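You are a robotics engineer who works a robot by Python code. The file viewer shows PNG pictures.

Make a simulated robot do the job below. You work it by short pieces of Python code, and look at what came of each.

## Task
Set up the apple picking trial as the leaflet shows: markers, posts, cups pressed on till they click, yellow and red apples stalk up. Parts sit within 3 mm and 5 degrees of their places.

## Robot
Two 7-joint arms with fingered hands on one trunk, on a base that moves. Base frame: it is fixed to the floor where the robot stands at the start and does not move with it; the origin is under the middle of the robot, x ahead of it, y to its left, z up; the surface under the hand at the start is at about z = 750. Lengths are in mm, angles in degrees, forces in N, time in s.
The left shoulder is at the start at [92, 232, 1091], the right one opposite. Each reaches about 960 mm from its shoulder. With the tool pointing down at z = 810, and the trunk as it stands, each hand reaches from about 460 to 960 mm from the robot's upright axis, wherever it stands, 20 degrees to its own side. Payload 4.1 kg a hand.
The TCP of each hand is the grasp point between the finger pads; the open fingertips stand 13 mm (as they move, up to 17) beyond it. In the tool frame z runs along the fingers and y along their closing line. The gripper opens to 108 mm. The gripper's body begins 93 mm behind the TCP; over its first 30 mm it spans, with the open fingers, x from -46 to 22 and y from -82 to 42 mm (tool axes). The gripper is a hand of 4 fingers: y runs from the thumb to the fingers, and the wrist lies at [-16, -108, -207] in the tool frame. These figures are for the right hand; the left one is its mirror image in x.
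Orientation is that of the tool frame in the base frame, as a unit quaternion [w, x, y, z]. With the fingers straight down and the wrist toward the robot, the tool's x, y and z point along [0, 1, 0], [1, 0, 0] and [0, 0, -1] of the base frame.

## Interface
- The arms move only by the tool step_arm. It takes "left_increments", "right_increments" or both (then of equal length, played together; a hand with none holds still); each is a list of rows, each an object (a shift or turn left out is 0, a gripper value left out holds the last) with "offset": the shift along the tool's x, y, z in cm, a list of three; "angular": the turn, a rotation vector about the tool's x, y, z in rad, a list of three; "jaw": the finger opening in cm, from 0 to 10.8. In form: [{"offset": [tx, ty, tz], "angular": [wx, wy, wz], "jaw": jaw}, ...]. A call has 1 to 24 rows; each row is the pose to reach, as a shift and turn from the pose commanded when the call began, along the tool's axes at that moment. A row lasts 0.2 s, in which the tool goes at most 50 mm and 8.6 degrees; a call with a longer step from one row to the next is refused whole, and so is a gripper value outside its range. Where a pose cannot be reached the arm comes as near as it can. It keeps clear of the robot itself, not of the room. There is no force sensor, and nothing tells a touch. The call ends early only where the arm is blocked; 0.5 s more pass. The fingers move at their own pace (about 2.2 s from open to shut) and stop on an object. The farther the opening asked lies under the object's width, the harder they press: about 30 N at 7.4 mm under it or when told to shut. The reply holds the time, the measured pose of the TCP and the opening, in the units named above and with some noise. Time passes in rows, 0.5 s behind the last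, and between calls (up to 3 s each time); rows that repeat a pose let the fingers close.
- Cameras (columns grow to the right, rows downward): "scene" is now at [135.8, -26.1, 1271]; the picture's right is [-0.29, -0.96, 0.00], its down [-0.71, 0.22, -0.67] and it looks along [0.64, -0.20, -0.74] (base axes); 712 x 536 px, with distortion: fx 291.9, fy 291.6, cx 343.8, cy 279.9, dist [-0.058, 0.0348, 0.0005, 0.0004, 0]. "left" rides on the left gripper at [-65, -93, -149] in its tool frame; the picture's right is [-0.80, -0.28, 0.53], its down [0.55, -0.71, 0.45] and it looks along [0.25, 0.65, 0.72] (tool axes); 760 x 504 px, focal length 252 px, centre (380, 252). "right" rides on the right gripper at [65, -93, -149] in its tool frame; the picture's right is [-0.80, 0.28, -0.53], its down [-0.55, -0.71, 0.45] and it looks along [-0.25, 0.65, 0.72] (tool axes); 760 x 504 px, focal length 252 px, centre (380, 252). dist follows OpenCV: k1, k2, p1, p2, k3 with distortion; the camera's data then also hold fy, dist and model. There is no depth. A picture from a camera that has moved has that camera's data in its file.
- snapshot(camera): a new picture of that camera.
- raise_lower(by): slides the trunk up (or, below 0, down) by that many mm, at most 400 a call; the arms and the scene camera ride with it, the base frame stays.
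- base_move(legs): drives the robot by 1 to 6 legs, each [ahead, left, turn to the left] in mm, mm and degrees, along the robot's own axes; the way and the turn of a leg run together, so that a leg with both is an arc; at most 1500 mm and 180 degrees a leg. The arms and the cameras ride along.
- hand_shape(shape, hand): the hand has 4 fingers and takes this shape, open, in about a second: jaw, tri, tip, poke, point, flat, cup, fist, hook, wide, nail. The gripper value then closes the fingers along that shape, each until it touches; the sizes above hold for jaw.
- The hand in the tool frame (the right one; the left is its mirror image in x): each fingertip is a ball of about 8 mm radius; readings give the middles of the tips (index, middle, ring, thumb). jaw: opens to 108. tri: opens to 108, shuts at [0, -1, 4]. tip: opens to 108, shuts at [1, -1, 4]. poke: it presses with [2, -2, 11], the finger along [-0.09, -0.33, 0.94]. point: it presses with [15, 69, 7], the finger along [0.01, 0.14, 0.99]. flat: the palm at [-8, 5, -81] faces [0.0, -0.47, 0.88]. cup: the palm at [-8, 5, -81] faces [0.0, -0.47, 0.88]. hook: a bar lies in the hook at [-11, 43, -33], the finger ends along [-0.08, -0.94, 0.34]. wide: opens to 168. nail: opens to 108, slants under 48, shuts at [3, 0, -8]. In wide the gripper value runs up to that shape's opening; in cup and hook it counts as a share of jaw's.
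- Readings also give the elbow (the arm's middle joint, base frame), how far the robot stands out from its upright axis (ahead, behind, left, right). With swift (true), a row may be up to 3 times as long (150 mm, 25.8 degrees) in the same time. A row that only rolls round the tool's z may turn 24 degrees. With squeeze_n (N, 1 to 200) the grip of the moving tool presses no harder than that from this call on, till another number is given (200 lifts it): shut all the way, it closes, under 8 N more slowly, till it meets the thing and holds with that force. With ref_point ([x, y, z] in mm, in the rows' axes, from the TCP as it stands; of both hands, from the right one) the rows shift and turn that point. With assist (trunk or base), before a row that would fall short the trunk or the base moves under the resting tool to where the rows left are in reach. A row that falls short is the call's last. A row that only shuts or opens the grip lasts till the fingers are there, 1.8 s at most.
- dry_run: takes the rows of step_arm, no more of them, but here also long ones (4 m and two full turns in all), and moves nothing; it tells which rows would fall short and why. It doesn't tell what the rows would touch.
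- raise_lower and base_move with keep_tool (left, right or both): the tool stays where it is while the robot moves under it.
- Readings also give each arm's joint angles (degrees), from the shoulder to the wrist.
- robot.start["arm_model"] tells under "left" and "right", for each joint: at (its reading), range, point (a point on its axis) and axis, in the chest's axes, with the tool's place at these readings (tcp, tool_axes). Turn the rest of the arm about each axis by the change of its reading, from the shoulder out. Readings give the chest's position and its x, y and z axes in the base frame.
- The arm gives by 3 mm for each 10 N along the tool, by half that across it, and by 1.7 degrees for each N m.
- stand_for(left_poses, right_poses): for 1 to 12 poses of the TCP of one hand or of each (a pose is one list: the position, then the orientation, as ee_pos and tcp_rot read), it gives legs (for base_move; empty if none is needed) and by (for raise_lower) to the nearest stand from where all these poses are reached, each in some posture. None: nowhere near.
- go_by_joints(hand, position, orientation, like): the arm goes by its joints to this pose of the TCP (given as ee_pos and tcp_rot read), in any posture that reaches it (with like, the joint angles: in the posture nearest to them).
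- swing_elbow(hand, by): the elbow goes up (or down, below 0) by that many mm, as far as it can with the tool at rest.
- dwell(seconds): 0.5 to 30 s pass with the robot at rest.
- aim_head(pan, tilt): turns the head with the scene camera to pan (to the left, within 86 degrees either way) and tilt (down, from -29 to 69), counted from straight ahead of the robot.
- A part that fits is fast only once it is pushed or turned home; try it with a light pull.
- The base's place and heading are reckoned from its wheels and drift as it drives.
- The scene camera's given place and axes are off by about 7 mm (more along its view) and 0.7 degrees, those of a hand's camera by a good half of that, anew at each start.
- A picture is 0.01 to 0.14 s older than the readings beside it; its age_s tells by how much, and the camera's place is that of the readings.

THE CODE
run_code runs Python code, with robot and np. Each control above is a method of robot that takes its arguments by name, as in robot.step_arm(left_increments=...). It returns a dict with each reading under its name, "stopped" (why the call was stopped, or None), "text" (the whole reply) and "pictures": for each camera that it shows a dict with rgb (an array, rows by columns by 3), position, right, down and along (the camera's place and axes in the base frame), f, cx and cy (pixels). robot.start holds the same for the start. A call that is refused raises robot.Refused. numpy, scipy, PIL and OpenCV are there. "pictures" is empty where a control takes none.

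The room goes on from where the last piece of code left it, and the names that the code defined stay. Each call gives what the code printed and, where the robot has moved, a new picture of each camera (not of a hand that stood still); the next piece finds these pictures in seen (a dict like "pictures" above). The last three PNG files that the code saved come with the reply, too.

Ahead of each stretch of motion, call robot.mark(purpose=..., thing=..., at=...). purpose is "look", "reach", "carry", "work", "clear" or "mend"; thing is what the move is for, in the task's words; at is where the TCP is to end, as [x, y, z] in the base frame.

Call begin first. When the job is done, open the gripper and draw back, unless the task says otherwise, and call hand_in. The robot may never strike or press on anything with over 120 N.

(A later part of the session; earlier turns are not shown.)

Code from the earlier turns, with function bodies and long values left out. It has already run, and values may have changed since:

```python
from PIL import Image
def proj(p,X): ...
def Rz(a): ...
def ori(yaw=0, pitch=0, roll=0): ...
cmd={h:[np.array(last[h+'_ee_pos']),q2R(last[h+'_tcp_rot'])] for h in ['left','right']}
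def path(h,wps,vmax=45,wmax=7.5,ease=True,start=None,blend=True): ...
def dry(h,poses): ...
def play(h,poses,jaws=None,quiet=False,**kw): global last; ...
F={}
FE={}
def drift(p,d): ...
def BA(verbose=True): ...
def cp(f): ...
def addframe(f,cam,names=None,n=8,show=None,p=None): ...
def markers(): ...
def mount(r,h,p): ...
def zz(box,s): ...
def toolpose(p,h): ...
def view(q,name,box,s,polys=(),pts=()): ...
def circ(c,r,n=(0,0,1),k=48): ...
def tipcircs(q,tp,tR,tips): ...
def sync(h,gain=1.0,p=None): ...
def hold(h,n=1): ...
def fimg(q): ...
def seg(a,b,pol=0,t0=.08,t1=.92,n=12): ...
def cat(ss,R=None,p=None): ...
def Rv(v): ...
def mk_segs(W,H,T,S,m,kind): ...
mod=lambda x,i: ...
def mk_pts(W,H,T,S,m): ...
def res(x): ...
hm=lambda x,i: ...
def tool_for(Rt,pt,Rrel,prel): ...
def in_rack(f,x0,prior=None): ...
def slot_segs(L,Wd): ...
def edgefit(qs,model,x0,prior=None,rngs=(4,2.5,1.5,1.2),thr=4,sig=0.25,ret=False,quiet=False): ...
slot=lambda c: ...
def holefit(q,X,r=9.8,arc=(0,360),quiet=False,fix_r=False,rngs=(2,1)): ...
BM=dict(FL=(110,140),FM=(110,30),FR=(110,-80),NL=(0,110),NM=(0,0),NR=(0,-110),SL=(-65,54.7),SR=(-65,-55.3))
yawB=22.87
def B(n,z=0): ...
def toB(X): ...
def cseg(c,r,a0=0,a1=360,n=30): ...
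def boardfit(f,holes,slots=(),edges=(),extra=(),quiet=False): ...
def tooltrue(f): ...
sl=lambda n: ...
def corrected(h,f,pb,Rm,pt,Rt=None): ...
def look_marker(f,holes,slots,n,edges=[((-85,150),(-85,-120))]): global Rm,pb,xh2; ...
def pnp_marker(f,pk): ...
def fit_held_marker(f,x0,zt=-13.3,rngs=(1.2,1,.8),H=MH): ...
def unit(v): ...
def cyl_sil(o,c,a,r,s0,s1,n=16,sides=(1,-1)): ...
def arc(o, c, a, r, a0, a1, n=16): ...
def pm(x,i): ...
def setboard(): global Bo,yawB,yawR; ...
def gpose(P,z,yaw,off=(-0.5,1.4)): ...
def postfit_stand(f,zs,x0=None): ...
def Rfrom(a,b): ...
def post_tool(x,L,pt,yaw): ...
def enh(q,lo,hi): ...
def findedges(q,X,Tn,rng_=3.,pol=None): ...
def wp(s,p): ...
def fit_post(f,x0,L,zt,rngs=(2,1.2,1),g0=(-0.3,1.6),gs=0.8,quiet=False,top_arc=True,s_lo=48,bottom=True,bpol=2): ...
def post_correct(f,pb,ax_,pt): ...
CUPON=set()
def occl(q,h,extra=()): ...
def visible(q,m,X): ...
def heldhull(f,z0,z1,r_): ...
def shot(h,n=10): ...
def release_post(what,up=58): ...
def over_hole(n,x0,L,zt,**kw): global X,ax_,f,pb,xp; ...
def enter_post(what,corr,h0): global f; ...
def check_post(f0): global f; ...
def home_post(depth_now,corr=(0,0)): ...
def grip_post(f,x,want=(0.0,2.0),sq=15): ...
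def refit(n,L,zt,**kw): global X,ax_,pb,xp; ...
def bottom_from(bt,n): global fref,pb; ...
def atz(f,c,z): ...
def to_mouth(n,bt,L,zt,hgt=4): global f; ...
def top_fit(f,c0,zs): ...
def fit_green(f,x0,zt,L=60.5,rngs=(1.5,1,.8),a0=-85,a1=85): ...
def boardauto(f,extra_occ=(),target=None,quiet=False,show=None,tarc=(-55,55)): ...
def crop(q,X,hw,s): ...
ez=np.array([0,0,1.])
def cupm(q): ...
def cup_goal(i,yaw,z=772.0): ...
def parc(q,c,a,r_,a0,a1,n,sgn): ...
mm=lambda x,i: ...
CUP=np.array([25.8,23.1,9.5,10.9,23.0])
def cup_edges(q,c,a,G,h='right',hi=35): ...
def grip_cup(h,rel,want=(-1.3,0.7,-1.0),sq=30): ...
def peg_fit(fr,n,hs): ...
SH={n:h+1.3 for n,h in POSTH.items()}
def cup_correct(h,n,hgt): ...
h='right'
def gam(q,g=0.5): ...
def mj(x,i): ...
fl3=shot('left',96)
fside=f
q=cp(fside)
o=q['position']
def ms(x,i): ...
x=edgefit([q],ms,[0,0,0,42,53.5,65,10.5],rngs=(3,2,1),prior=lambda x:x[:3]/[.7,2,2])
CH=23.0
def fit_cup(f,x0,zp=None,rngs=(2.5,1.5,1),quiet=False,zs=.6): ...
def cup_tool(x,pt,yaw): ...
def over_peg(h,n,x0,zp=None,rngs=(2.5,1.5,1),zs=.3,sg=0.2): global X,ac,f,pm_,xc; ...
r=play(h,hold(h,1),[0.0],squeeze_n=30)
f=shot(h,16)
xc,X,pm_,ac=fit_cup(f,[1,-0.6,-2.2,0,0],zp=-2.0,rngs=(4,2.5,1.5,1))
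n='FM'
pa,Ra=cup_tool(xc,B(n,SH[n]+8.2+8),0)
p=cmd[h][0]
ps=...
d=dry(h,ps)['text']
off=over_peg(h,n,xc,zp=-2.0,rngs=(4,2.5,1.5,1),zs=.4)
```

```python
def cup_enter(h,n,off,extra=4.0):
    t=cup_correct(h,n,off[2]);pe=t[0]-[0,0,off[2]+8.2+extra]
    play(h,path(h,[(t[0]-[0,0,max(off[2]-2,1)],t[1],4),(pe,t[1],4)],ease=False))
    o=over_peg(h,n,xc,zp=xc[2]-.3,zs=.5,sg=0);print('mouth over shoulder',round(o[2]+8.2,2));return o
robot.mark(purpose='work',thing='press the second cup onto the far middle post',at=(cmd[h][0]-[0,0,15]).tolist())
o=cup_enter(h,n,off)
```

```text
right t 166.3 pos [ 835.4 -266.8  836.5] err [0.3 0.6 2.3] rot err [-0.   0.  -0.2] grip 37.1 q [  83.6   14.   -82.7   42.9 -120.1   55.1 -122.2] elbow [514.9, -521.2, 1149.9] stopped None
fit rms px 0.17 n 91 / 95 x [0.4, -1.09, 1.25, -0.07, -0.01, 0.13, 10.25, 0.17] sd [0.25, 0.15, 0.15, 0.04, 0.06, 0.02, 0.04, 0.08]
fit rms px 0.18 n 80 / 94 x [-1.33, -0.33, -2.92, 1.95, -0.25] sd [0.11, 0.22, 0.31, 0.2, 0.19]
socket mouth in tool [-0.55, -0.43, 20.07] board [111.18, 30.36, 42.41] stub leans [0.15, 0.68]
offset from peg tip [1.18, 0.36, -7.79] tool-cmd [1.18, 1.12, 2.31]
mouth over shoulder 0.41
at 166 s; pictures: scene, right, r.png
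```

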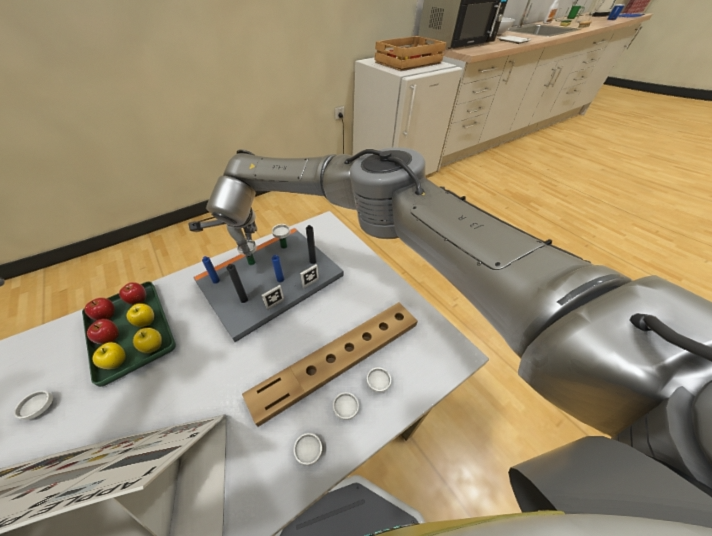

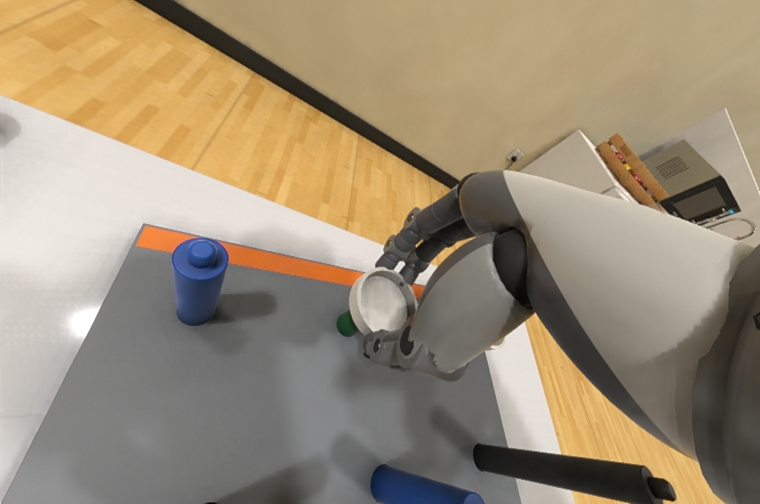

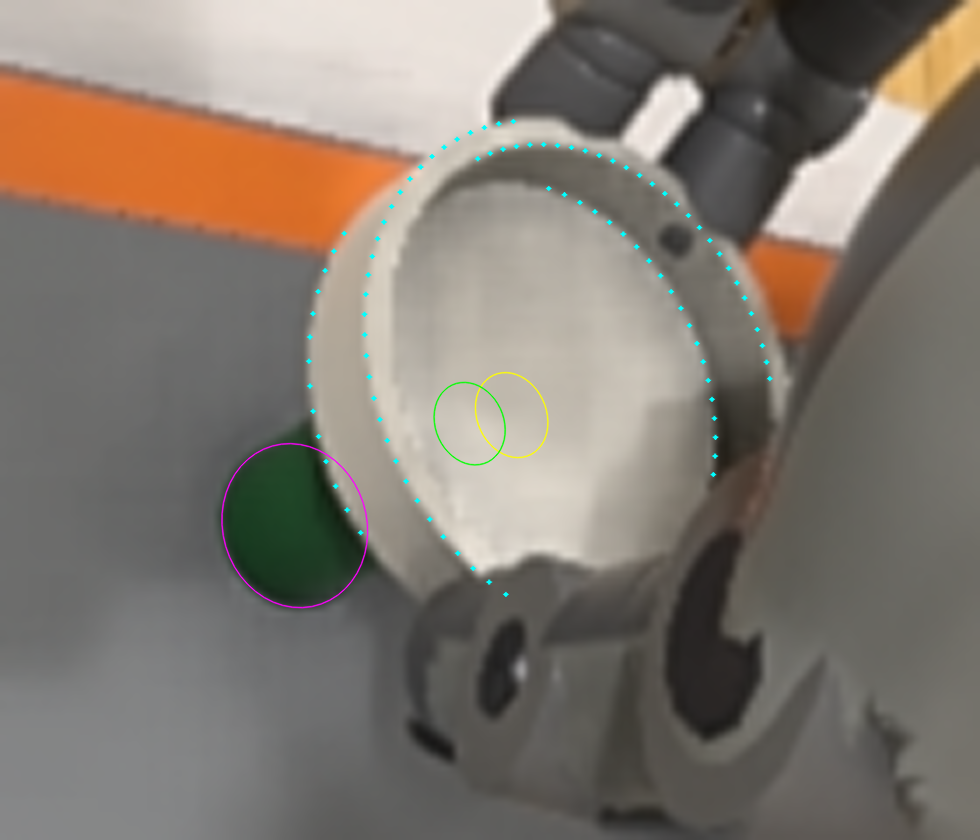

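```python
def side_view(n,fls,name='a.png',cam='left'):
    ims=[]
    for k in fls:
        q=boardauto(k,[np.vstack([circ(B(n,SH[n]),45,k=16),circ(B(n,SH[n]+160),80,k=16)])],None,quiet=True)
        u=proj(q,B(n,SH[n]+8))[0].astype(int);bx=(max(u[0]-28,0),max(u[1]-22,0),u[0]+28,u[1]+26);q=gam(q,.55)
        ims.append(np.vstack([view(q,None,bx,12),view(q,None,bx,12,[circ(B(n,SH[n]),10)])]))
    Image.fromarray(np.hstack(ims)).save(name)
def press_pull(h,n,o,more=6.5,pull=9.0,pre=4.0):
    global pseat
    R0=cmd[h][1];p=cmd[h][0]-Rz(yawB)@np.r_[o[:2]*.7,0]
    pseat=p+[0,0,pre]
    play(h,path(h,[(p-[0.5,0,more],R0,3.5)],ease=False))
    o=over_peg(h,n,xc,zp=xc[2]-.5,zs=.6,sg=0);print('pressed: mouth over shoulder',round(o[2]+8.2,2))
    a=shot('left',24)
    robot.mark(purpose='work',thing='light pull on the cup',at=(pseat+[0,0,pull]).tolist())
    play(h,path(h,[(pseat+[0,0,pull],R0,5)]))
    o=over_peg(h,n,xc,zp=xc[2]+.8,zs=.6,sg=0);print('pulled: mouth over shoulder',round(o[2]+8.2,2))
    b=shot('left',32);side_view(n,(a,b));return o
o=press_pull(h,n,o)
```

```text
right t 167.2 pos [ 834.8 -267.6  837.4] err [0.8 0.3 9.7] rot err [ 0.1 -0.2 -0.1] grip 37.6 q [  83.5   13.9  -82.9   42.9 -120.3   54.9 -121.9] elbow [516.3, -519.7, 1145.0] stopped None
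fit rms px 0.19 n 94 / 97 x [0.41, -1.08, 0.54, -0.02, -0.02, -0.03, 10.29, 0.16] sd [0.24, 0.15, 0.15, 0.03, 0.06, 0.02, 0.04, 0.07]
fit rms px 0.14 n 85 / 94 x [-0.69, -0.99, -3.91, 1.9, -0.16] sd [0.11, 0.23, 0.34, 0.21, 0.19]
socket mouth in tool [0.07, -1.05, 19.07] board [109.87, 30.92, 42.24] stub leans [0.42, 0.57]
offset from peg tip [-0.13, 0.92, -7.96] tool-cmd [1.48, 1.01, 7.67]
pressed: mouth over shoulder 0.24
right t 168.7 pos [ 834.3 -267.9  848.5] err [-0.2  0.   1.3] rot err [ 0.1  0.1 -0.2] grip 37.4 q [  84.4   15.1  -82.8   44.8 -119.7   56.1 -121.6] elbow [517.8, -526.4, 1152.9] stopped None
fit rms px 0.16 n 91 / 101 x [0.15, -0.34, 0.39, -0.03, -0.04, -0.0, 10.32, 0.28] sd [0.26, 0.16, 0.16, 0.04, 0.06, 0.02, 0.04, 0.08]
fit rms px 0.15 n 78 / 94 x [-0.35, -1.03, -3.07, 1.72, -0.53] sd [0.11, 0.23, 0.34, 0.21, 0.2]
socket mouth in tool [0.34, -1.24, 19.92] board [109.17, 30.35, 52.46] stub leans [-0.24, 0.57]
offset from peg tip [-0.83, 0.35, 2.26] tool-cmd [0.82, -0.01, -0.77]
pulled: mouth over shoulder 10.46
at 169 s; pictures: scene, right, r.png, a.png
```

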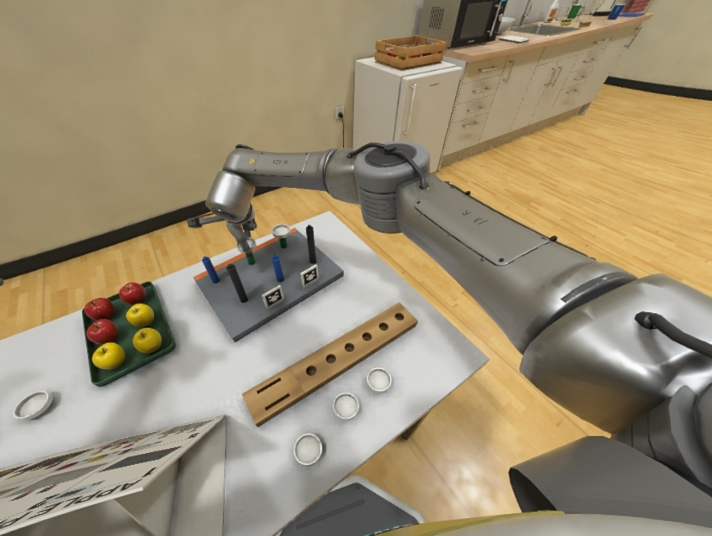

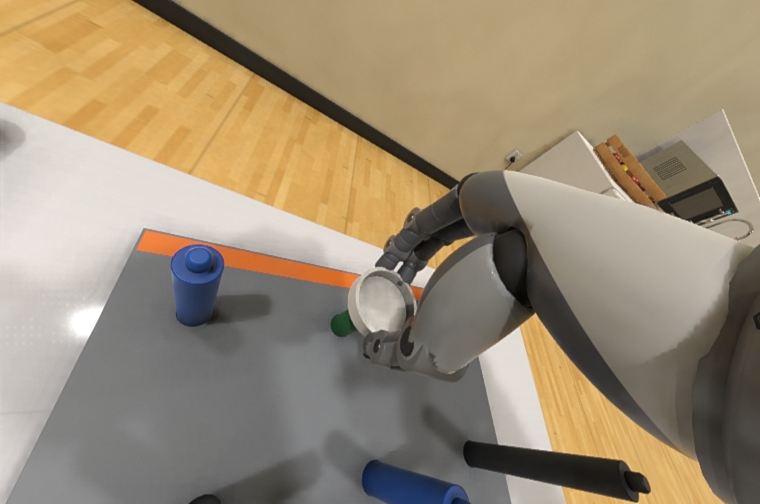

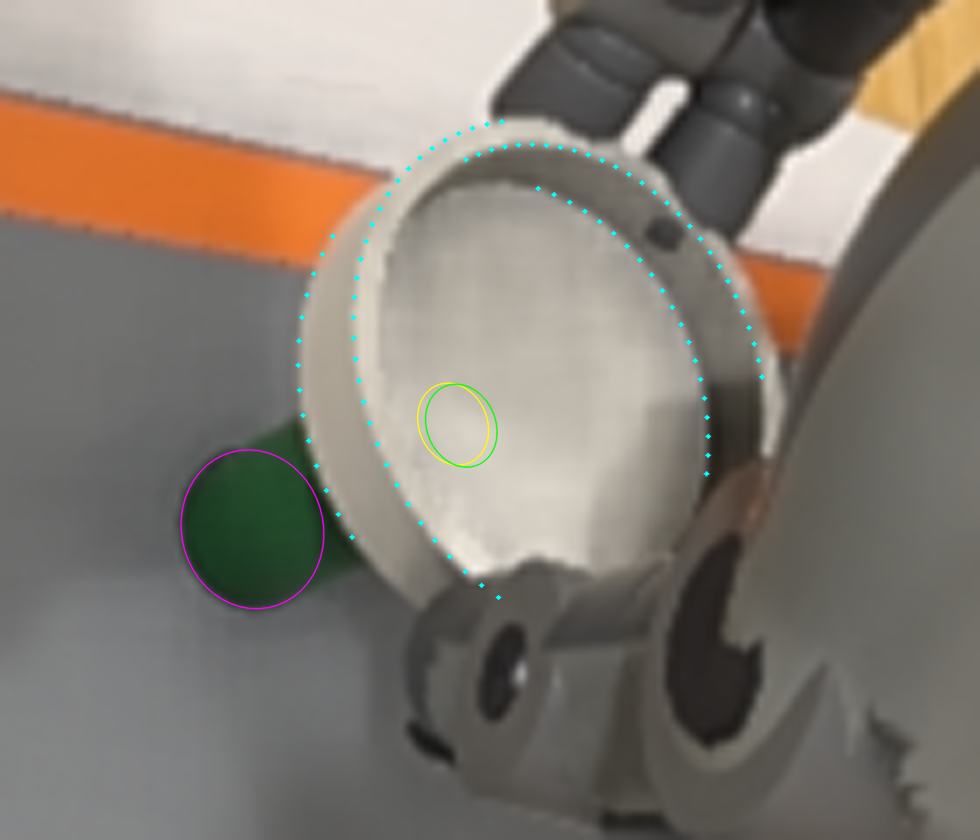

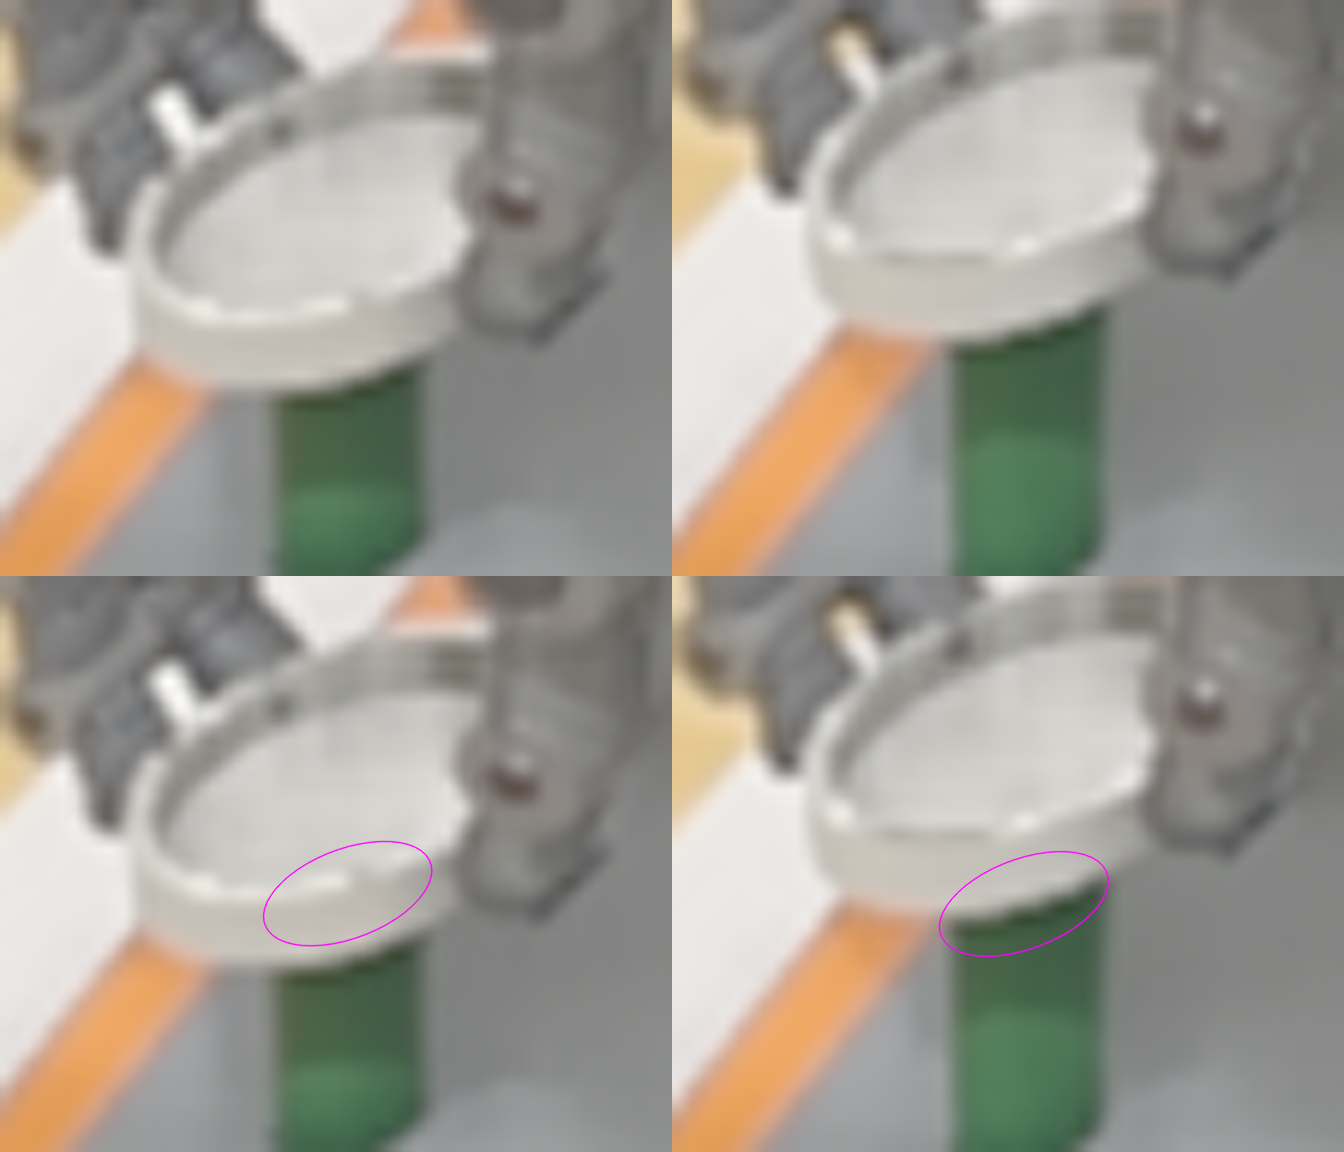

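```python
ks=[k for k in F if k[0]=='l'][-2:];print(ks)
def side_enh(n,ks,g=3.0,b=5,name='a.png'):
    ims=[]
    for k in ks:
        q=cp(k);u=proj(q,B(n,SH[n]))[0].astype(int);bx=(u[0]-13,u[1]-8,u[0]+13,u[1]+18);q=dict(q);q['rgb']=np.clip((F[k][1]['f32']-b)*g,0,255).astype(np.uint8)
        ims.append(np.vstack([view(q,None,bx,18),view(q,None,bx,18,[circ(B(n,SH[n]),9.8)])]))
    Image.fromarray(np.hstack(ims)).save(name)
FE[fl3]=FE.get(fl3)
side_enh('FM',[fl3]+ks,g=3.5,b=10)
```

```text
['l70', 'l72']
at 169 s; pictures: a.png
```

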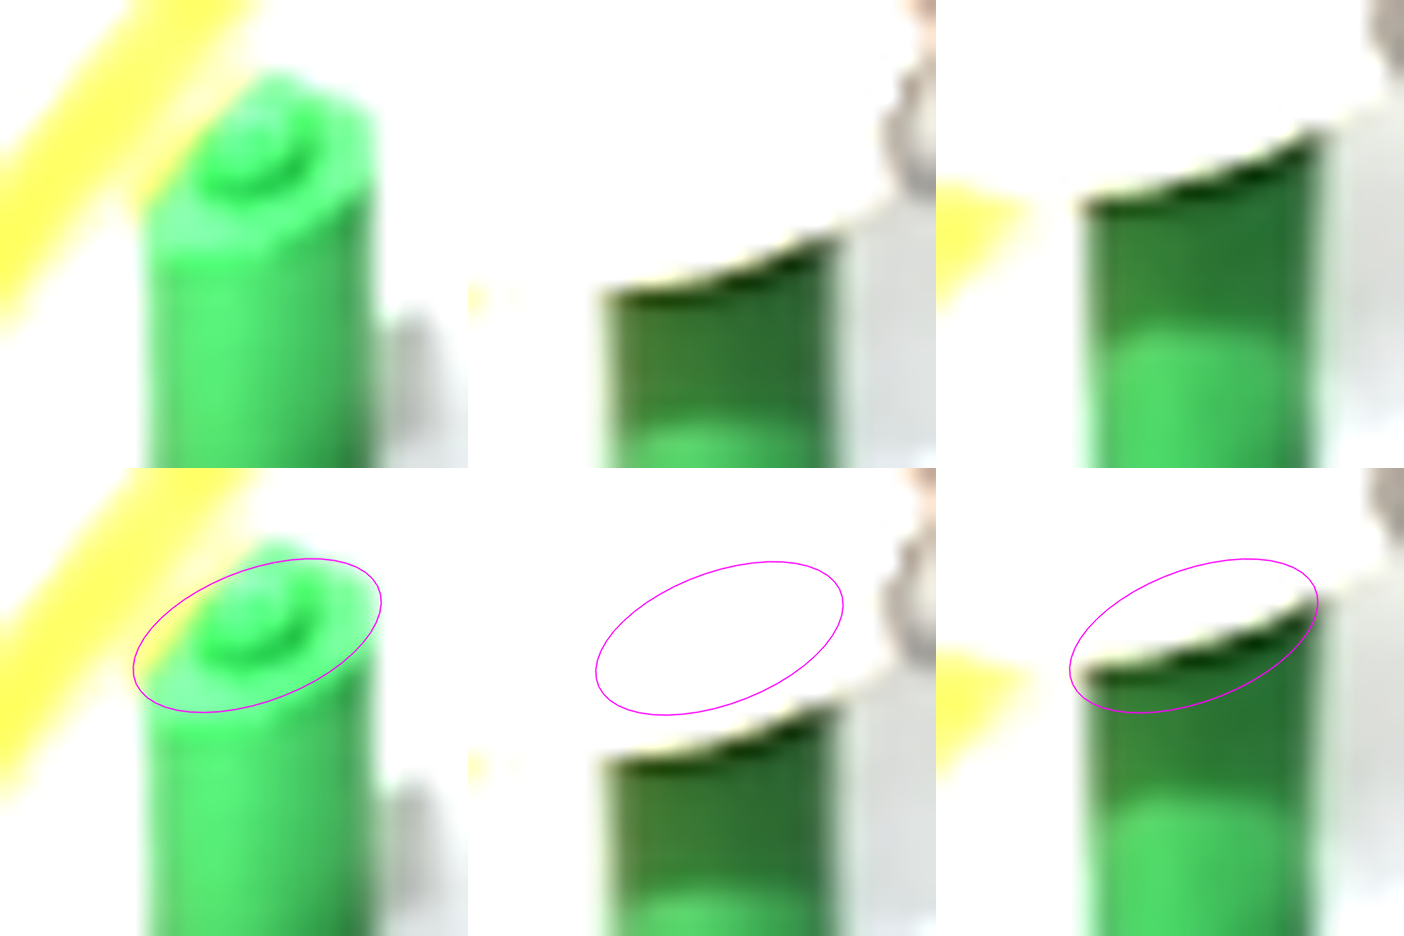

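```python
def reseat(h,n,o,extra=3.5):
    robot.mark(purpose='work',thing='cup and post back home',at=(cmd[h][0]-[0,0,o[2]+8.2]).tolist())
    p=cmd[h][0]-Rz(yawB)@np.r_[o[:2]*.7,0]-[0.3,0,o[2]+8.2+extra]
    play(h,path(h,[(p,None,5)],ease=False))
    o=over_peg(h,n,xc,zp=xc[2]-.4,zs=.6,sg=0);print('seated: mouth over shoulder',round(o[2]+8.2,2));return o
o=reseat(h,n,o)
p1=cmd[h][0]+[0,0,3.0];R0=cmd[h][1]
for yw in (5,-10,-25,-40):
    g,Rg=cup_goal(3,yw)
    ps=path(h,[(p1+[0,0,25],None,20),(p1+[-12,-9,72],None,40),(np.array([780,-305,915.]),None,45),(np.array([690,-360,910.]),ori(yw*.3),45),(g+[35,15,85],Rg,45),(g+[0,0,40],Rg,35),(g,Rg,15)],start=(p1,R0))
    d=dry(h,ps)['text'];print(yw,len(ps),d[:160])
```

```text
right t 169.8 pos [ 835.8 -268.3  837.3] err [ 1.  -0.4  4. ] rot err [-0.   0.  -0.1] grip 37.5 q [  83.6   14.   -83.    42.9 -120.    54.9 -122.2] elbow [514.5, -520.9, 1149.0] stopped None
fit rms px 0.22 n 93 / 95 x [-0.52, 0.68, 1.1, -0.05, -0.04, 0.03, 10.25, 0.19] sd [0.24, 0.15, 0.15, 0.03, 0.06, 0.02, 0.04, 0.07]
fit rms px 0.18 n 84 / 94 x [-0.32, -1.19, -3.64, 1.56, -0.54] sd [0.11, 0.22, 0.33, 0.2, 0.19]
socket mouth in tool [0.31, -1.41, 19.35] board [110.0, 30.69, 42.61] stub leans [-0.2, 0.39]
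offset from peg tip [-0.0, 0.69, -7.59] tool-cmd [1.25, 0.64, 2.77]
seated: mouth over shoulder 0.61
5 18 right hand would fall short: row 13, 14, 15, 16, 17 (row 13: joint 4 at its end (1 is at the shoulder); short by 11.0 mm and 0.0 degrees; another posture of the
-10 18 every row is in reach
right fingertips at the last pose, as now bent (base frame): [[434.0, -487.0, 768.0], [431.0, -506.0, 768.0], [397.0, -518.0, 843.0], [374
-25 18 every row is in reach
right fingertips at the last pose, as now bent (base frame): [[435.0, -494.0, 768.0], [427.0, -512.0, 768.0], [391.0, -515.0, 843.0], [376
-40 18 every row is in reach
right fingertips at the last pose, as now bent (base frame): [[434.0, -502.0, 768.0], [422.0, -517.0, 768.0], [386.0, -510.0, 843.0], [380
at 170 s; pictures: scene, right, r.png
```

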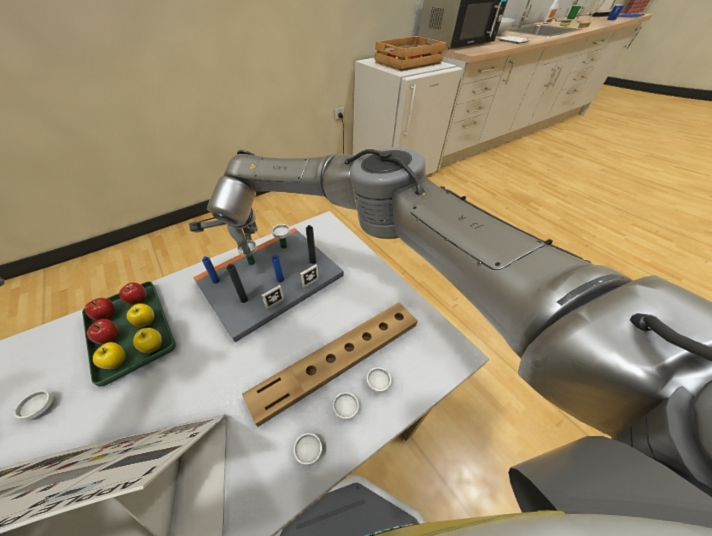

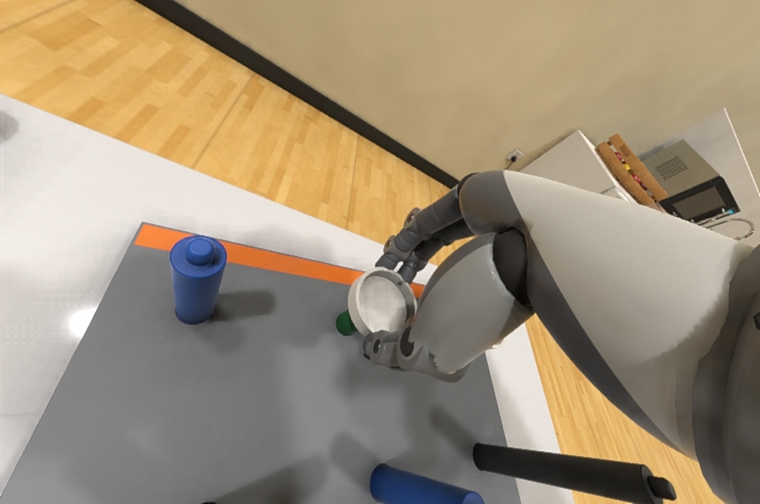

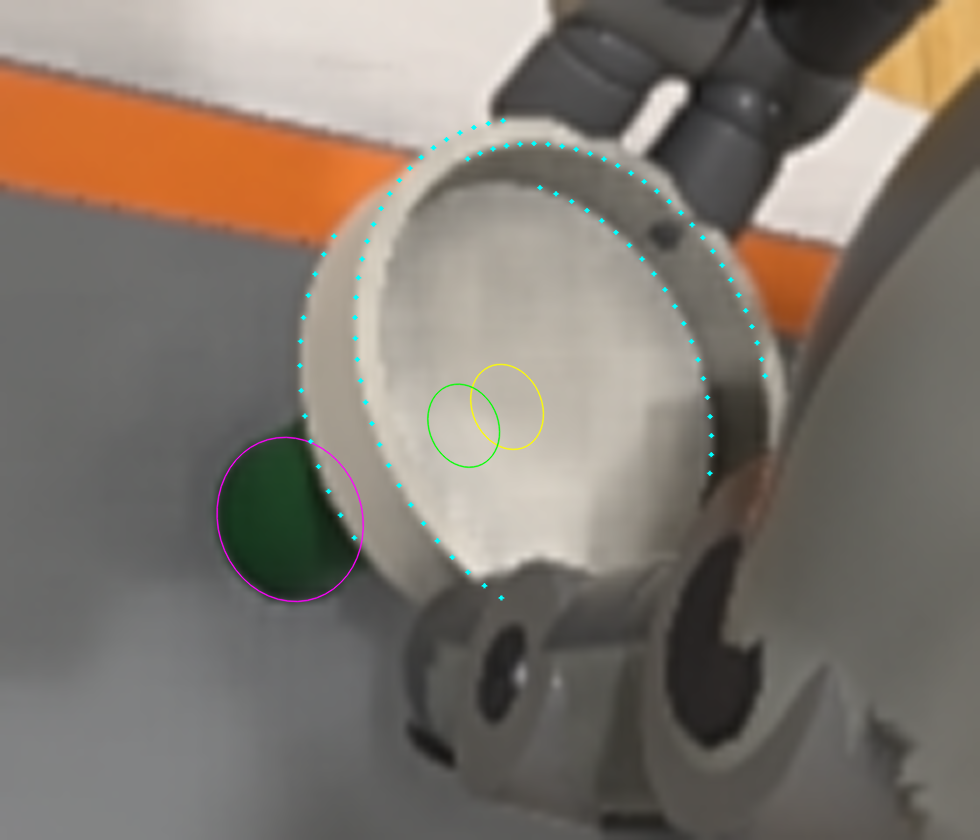

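```python
yw=-20;g,Rg=cup_goal(3,yw,772.3)
ps=path(h,[(p1+[0,0,25],None,20),(p1+[-12,-9,72],None,40),(np.array([780,-305,915.]),None,45),(np.array([690,-360,910.]),ori(yw*.3),45),(g+[35,15,85],Rg,45),(g+[0,0,40],Rg,35),(g,Rg,15)],start=(p1,R0))
assert dry(h,ps)['text'].startswith('every')
def let_go(h,n,p1,jaw=6.8):
    robot.mark(purpose='clear',thing='cup on post '+n,at=(p1+[0,0,60]).tolist())
    play(h,[(p1,cmd[h][1]),(p1,cmd[h][1])],[None,jaw],quiet=True);CUPON.add(n)
def at_cup(h):
    global f,xc,X,pm_,ac
    f=shot(h,20);sync(h,0.3,F[f][1]);m=1 if h=='right' else -1
    xc,X,pm_,ac=fit_cup(f,[-1.3*m,0.7,-1.5,0,0],zp=(tooltrue(f)[0][2]-773.8),zs=.8,rngs=(5,4,2.5,1.5,1))
    view(cp(f),'r.png',(305,250,445,370) if m>0 else (315,250,455,370),7,pts=X)
let_go(h,n,p1)
robot.mark(purpose='reach',thing='third cup',at=g.tolist())
play(h,ps);at_cup(h)
```

```text
right t 175.5 pos [ 404.2 -492.6  773.8] err [-0.9 -0.1  1.5] rot err [-0.2  0.   0.3] grip 68.5 q [  78.    36.9 -113.2  138.9 -148.3   99.2  -31.2] elbow [498.8, -681.8, 1148.1] stopped None
right tool [ 405.7 -493.3  773.1] d [ 0.6 -0.8  0.8] drot [-0.18, 0.02, 0.36]
fit rms px 0.1 n 86 / 94 x [-0.93, -1.13, -0.49, 0.14, -0.02] sd [0.11, 0.23, 0.35, 0.2, 0.21]
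socket mouth in tool [-0.88, -1.14, 22.51] board [-374.52, -10.88, -23.5] stub leans [-0.0, -0.05]
at 175 s; pictures: scene, right, r.png
```

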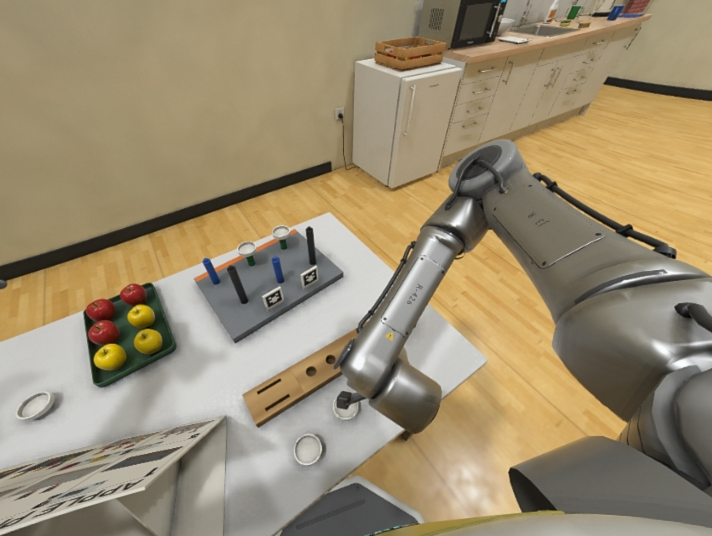

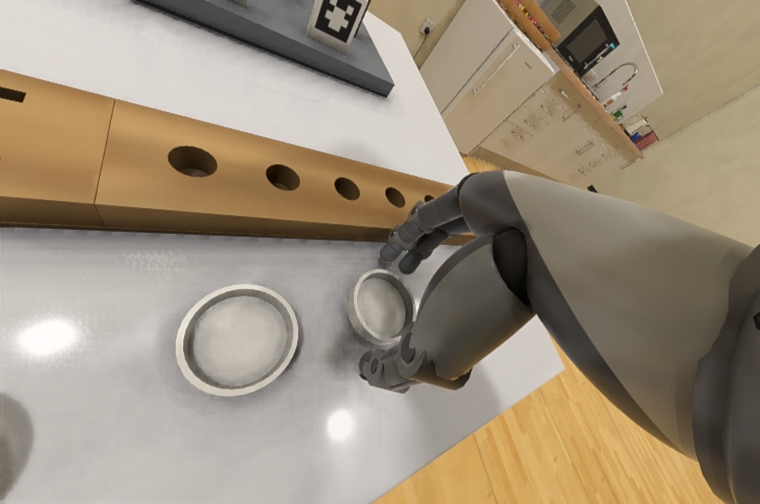

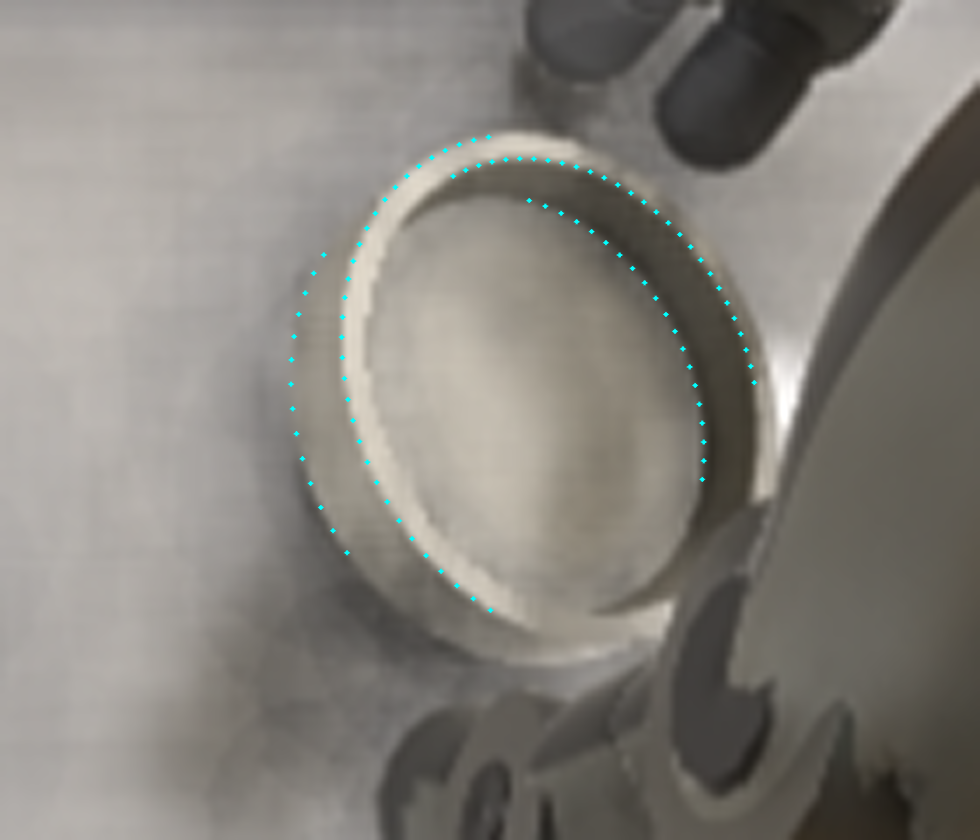

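```python
def close_cup(h):
    global f,xc,X,pm_,ac
    r=play(h,hold(h,1),[0.0],squeeze_n=30);print(r[h+'_fingertips'])
    f=shot(h,16);xc,X,pm_,ac=fit_cup(f,np.r_[xc[0],-0.2,xc[2],0,0],zp=xc[2],rngs=(4,2.5,1.5,1))
    assert 34<r[h+'_grip_width']<50 and abs(xc[3])<5 and abs(xc[4])<5
close_cup(h)
n='FL';pa,Ra=cup_tool(xc,B(n,SH[n]+8.2+7),6)
robot.mark(purpose='carry',thing='third cup to the far left post',at=(pa-[0,0,15]).tolist())
p=cmd[h][0]
ps=path(h,[(p+[0,0,28],None,20),(p+[30,22,75],None,45),(np.array([630,-303,945.]),ori(0),45),(np.array([760,-194,945.]),Ra,45),(pa+[-3,-3,28],Ra,35),(pa,Ra,15)])
d=dry(h,ps)['text'];print(len(ps),d[:100]);assert d.startswith('every')
play(h,ps)
off=over_peg(h,n,xc,zp=xc[2],rngs=(4,2.5,1.5,1),zs=.4)
flref=shot('left',32);side_view(n,[flref])
```

```text
right t 177.7 pos [ 404.5 -492.1  773.6] err [-0.8  0.6  1.1] rot err [-0.  -0.1  0.2] grip 38.1 q [  78.    36.9 -113.1  138.8 -148.3   99.   -31.3] elbow [498.8, -681.8, 1148.1] stopped None
[[9.8, 28.1, 4.2], [-9.6, 28.6, 4.1], [-27.1, -7.3, -69.1], [-2.8, -31.0, 3.4]]
fit rms px 0.13 n 77 / 94 x [-1.27, 0.21, -0.29, -0.24, -0.02] sd [0.11, 0.22, 0.34, 0.22, 0.2]
socket mouth in tool [-1.37, 0.21, 22.71] board [-373.43, -11.86, -23.98] stub leans [-0.24, -0.28]
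17 every row is in reach
right fingertips at the last pose, as now bent (base frame): [[819.0, -152.0, 
right t 182.4 pos [ 793.4 -165.5  894. ] err [ 1.5 -0.1  0. ] rot err [ 0.2  0.1 -0.2] grip 37.0 q [  93.2    8.   -90.4   43.8 -108.9   54.7 -119.8] elbow [509.0, -462.3, 1199.5] stopped None
right tool [ 792.9 -165.5  893.5] d [ 0.9 -0.1 -0.5] drot [0.12, -0.07, -0.2]
fit rms px 0.14 n 68 / 70 x [-0.17, 0.35, 0.45, -0.06, 0.0, -0.07, 10.13, 0.16] sd [0.4, 0.22, 0.27, 0.04, 0.08, 0.03, 0.07, 0.12]
fit rms px 0.2 n 76 / 94 x [-1.18, 0.0, -0.37, 0.67, -0.47] sd [0.1, 0.19, 0.29, 0.21, 0.19]
socket mouth in tool [-0.92, -0.19, 22.63] board [110.8, 139.96, 96.27] stub leans [-0.04, 1.13]
offset from peg tip [0.8, -0.04, 6.07] tool-cmd [0.98, -0.19, -0.91]
at 182 s; pictures: scene, right, r.png, a.png
```

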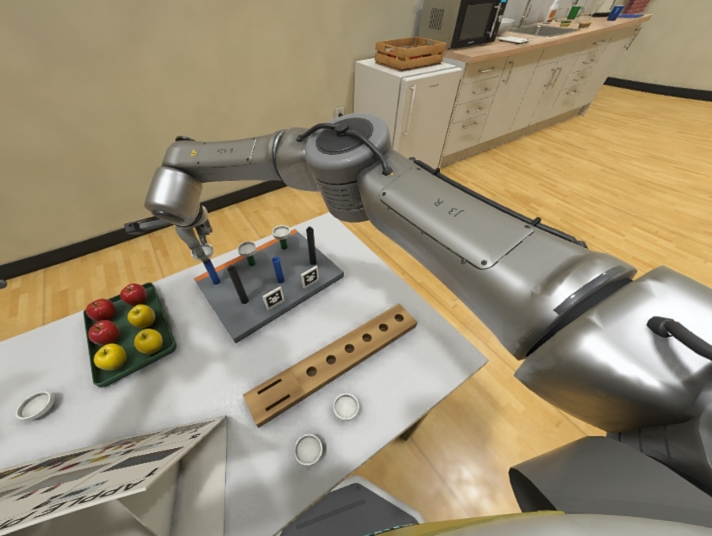

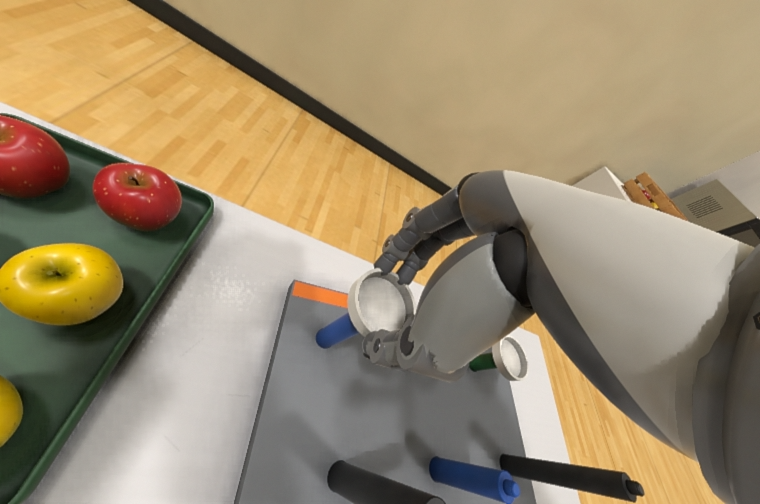

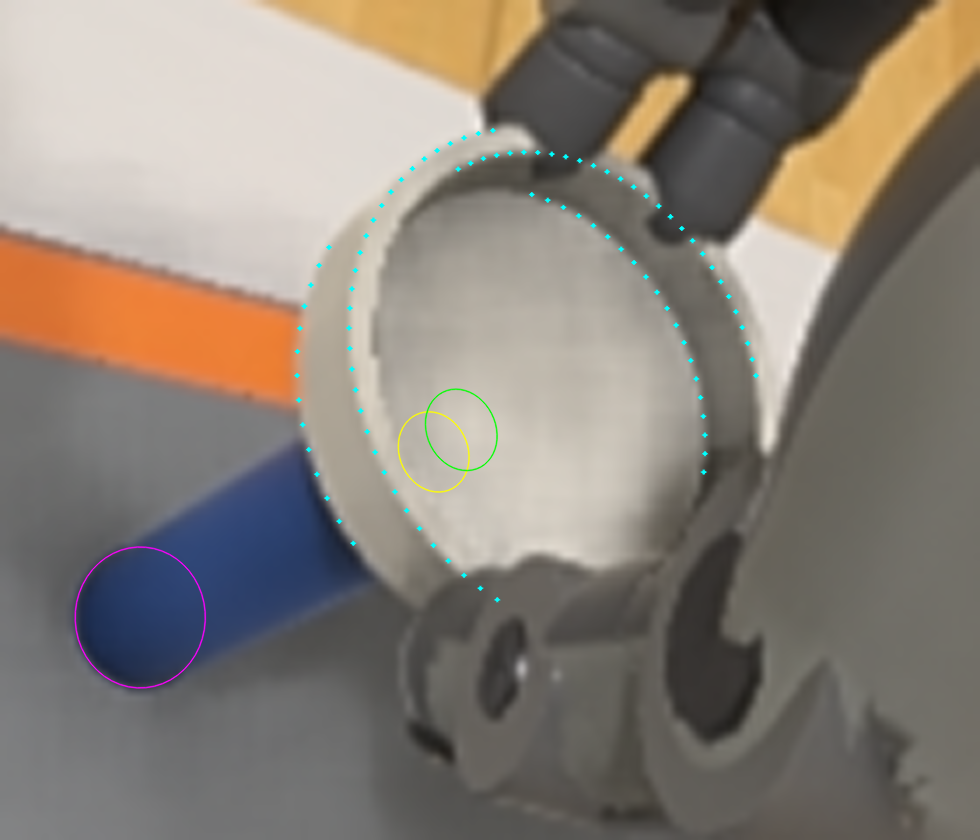

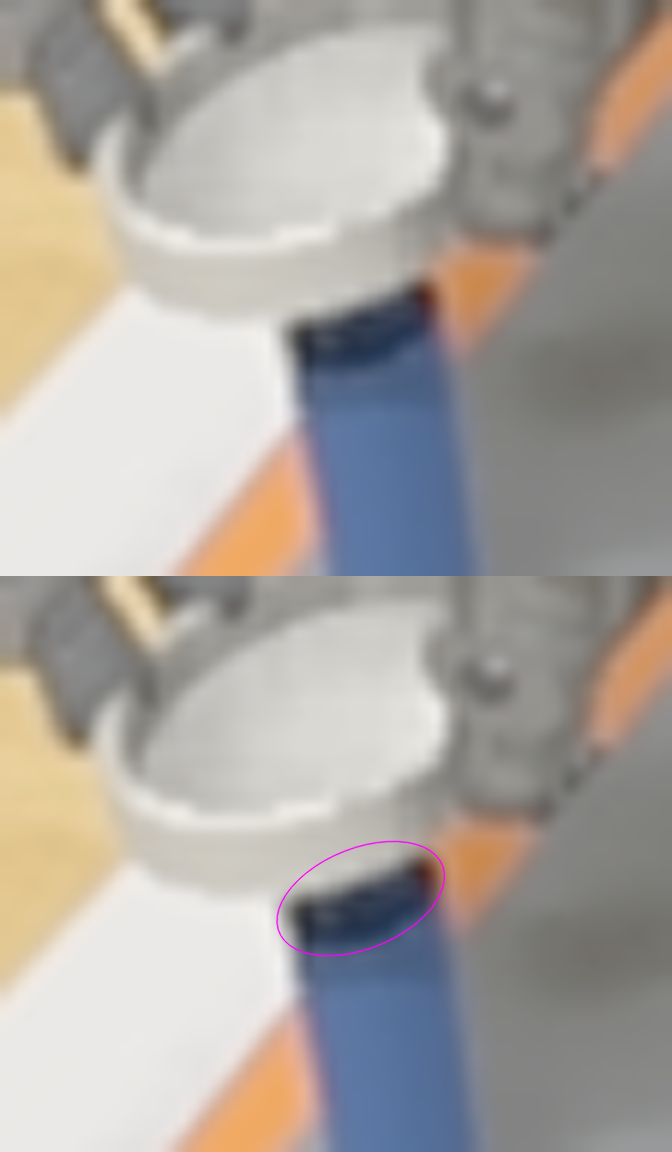

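```python
rk=[k for k in F if k[0]=='r'][-12:];print([(k,np.round(tooltrue(k)[0]).tolist(),k in FE) for k in rk])
for k in rk:
    if k in FE and abs(tooltrue(k)[0][1]+267)<5: peg_fit(k,'FL',82)
```

```text
[('r62', [877.0, -372.0, 846.0], True), ('r64', [878.0, -371.0, 836.0], True), ('r65', [602.0, -476.0, 772.0], False), ('r66', [602.0, -477.0, 772.0], False), ('r67', [835.0, -267.0, 852.0], True), ('r68', [836.0, -266.0, 837.0], True), ('r69', [835.0, -267.0, 835.0], True), ('r71', [835.0, -268.0, 846.0], True), ('r73', [836.0, -267.0, 836.0], True), ('r74', [406.0, -493.0, 773.0], False), ('r75', [406.0, -493.0, 773.0], False), ('r76', [793.0, -166.0, 893.0], True)]
r67 FL shoulder [0.12, 0.01, 82.02] foot [-0.28, -0.29]
r68 FL shoulder [0.5, -0.21, 81.53] foot [-0.17, -0.29]
r69 FL shoulder [0.41, -0.25, 81.76] foot [-0.23, -0.35]
r71 FL shoulder [0.34, -0.07, 81.72] foot [-0.32, -0.19]
r73 FL shoulder [0.44, -0.18, 81.66] foot [-0.17, -0.27]
at 182 s; pictures: none, as the robot has not moved
```

```python
PEG={'FL':np.array([0.3,-0.15])}
def cup_correct(h,n,hgt): return corrected(h,f,pm_,np.eye(3),B(np.array(BM[n])+PEG.get(n,0),SH[n]+8.2+hgt),Rfrom(ac,-ez))
robot.mark(purpose='work',thing='press the third cup onto the far left post',at=(cmd[h][0]-[0,0,14]).tolist())
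o=cup_enter(h,n,off)
```

```text
right t 183.9 pos [ 792.  -164.2  878.2] err [0.5 1.1 2.6] rot err [-0.  -0.1 -0. ] grip 36.9 q [  92.4    6.5  -91.5   42.6 -110.1   54.2 -119.3] elbow [506.5, -456.8, 1190.5] stopped None
fit rms px 0.15 n 67 / 68 x [0.15, -0.21, 0.06, 0.01, 0.05, 0.01, 10.15, 0.16] sd [0.38, 0.2, 0.27, 0.04, 0.08, 0.03, 0.07, 0.13]
fit rms px 0.16 n 73 / 94 x [-1.27, 0.01, -1.05, 0.83, -0.53] sd [0.11, 0.22, 0.32, 0.21, 0.2]
socket mouth in tool [-0.93, -0.2, 21.94] board [109.9, 140.32, 82.19] stub leans [-0.03, 0.08]
offset from peg tip [-0.1, 0.32, -8.01] tool-cmd [0.44, 0.14, 2.59]
mouth over shoulder 0.19
at 184 s; pictures: scene, right, r.png
```

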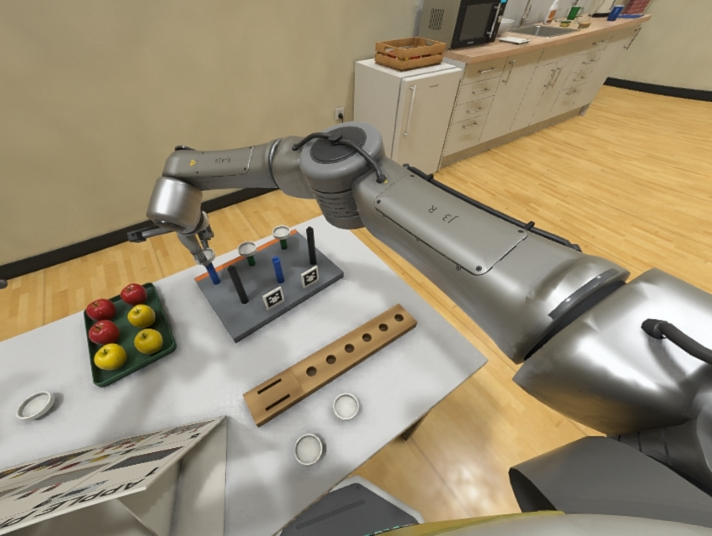

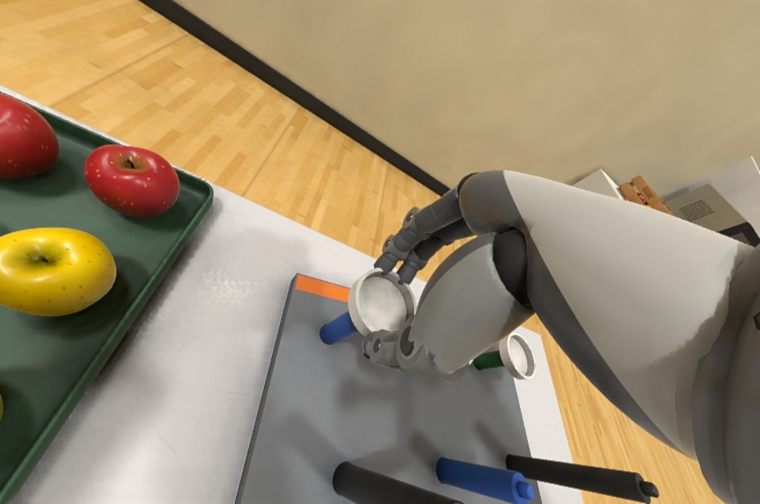

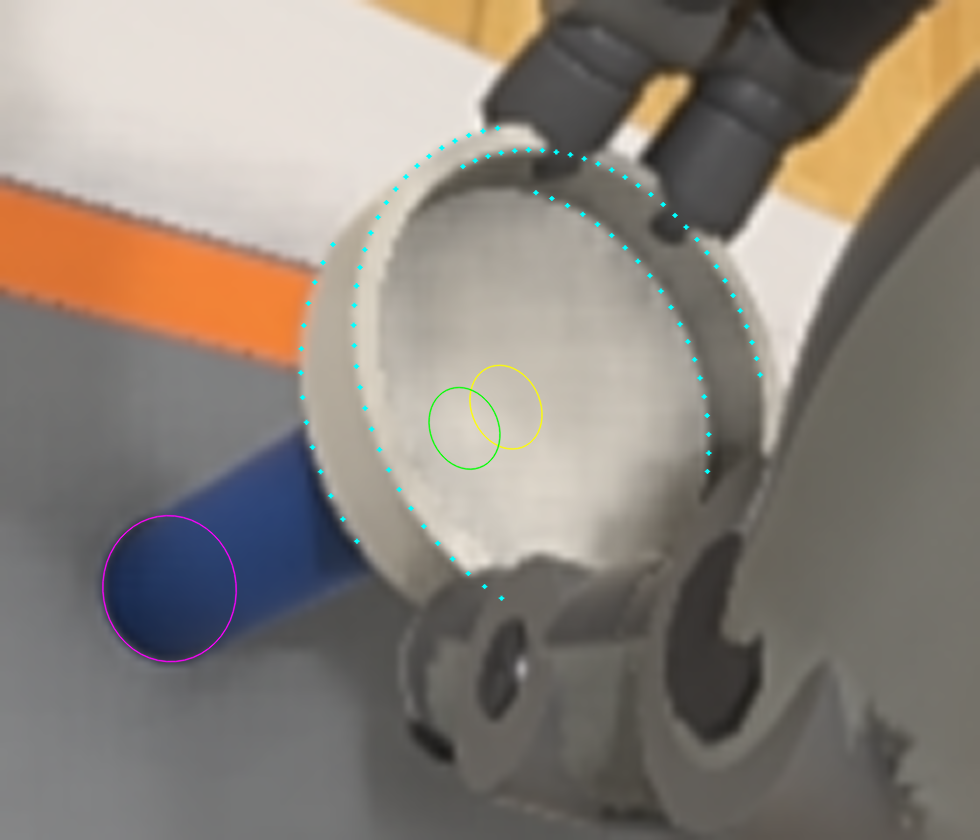

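```python
o=press_pull(h,n,o,pull=9.5)
ks=[k for k in F if k[0]=='l'][-3:];side_enh(n,ks,g=2.2,b=5,name='b.png')
```

```text
right t 184.8 pos [ 791.7 -163.7  878.4] err [0.5 1.8 9.3] rot err [ 0.1 -0.3 -0.1] grip 37.5 q [  92.3    6.3  -91.5   42.1 -110.2   53.9 -119.4] elbow [503.6, -453.9, 1189.6] stopped None
fit rms px 0.11 n 68 / 68 x [0.13, -0.23, 0.15, -0.02, 0.06, -0.08, 10.14, 0.13] sd [0.38, 0.2, 0.26, 0.04, 0.08, 0.03, 0.07, 0.12]
fit rms px 0.2 n 77 / 94 x [-1.31, -0.05, -1.8, 0.61, -0.59] sd [0.12, 0.23, 0.34, 0.21, 0.2]
socket mouth in tool [-1.07, -0.29, 21.2] board [109.64, 140.26, 82.05] stub leans [0.02, -0.09]
offset from peg tip [-0.36, 0.26, -8.15] tool-cmd [0.59, 0.27, 8.21]
pressed: mouth over shoulder 0.05
right t 186.5 pos [ 793.  -165.8  889.7] err [ 1.3 -0.3  0.6] rot err [ 0.1  0.  -0.1] grip 36.8 q [  93.3    7.3  -91.1   43.4 -109.4   55.  -119.6] elbow [505.8, -457.8, 1195.7] stopped None
fit rms px 0.15 n 69 / 70 x [0.07, -0.63, 1.37, -0.09, 0.04, -0.04, 10.14, 0.16] sd [0.4, 0.21, 0.28, 0.04, 0.08, 0.03, 0.07, 0.13]
fit rms px 0.17 n 76 / 94 x [-1.15, -0.31, -0.8, 1.24, -0.65] sd [0.11, 0.23, 0.34, 0.21, 0.2]
socket mouth in tool [-0.66, -0.57, 22.19] board [110.3, 139.58, 92.33] stub leans [-0.2, 0.5]
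offset from peg tip [0.3, -0.42, 2.13] tool-cmd [1.39, -0.42, -0.51]
pulled: mouth over shoulder 10.33
at 186 s; pictures: scene, right, r.png, a.png, b.png
```

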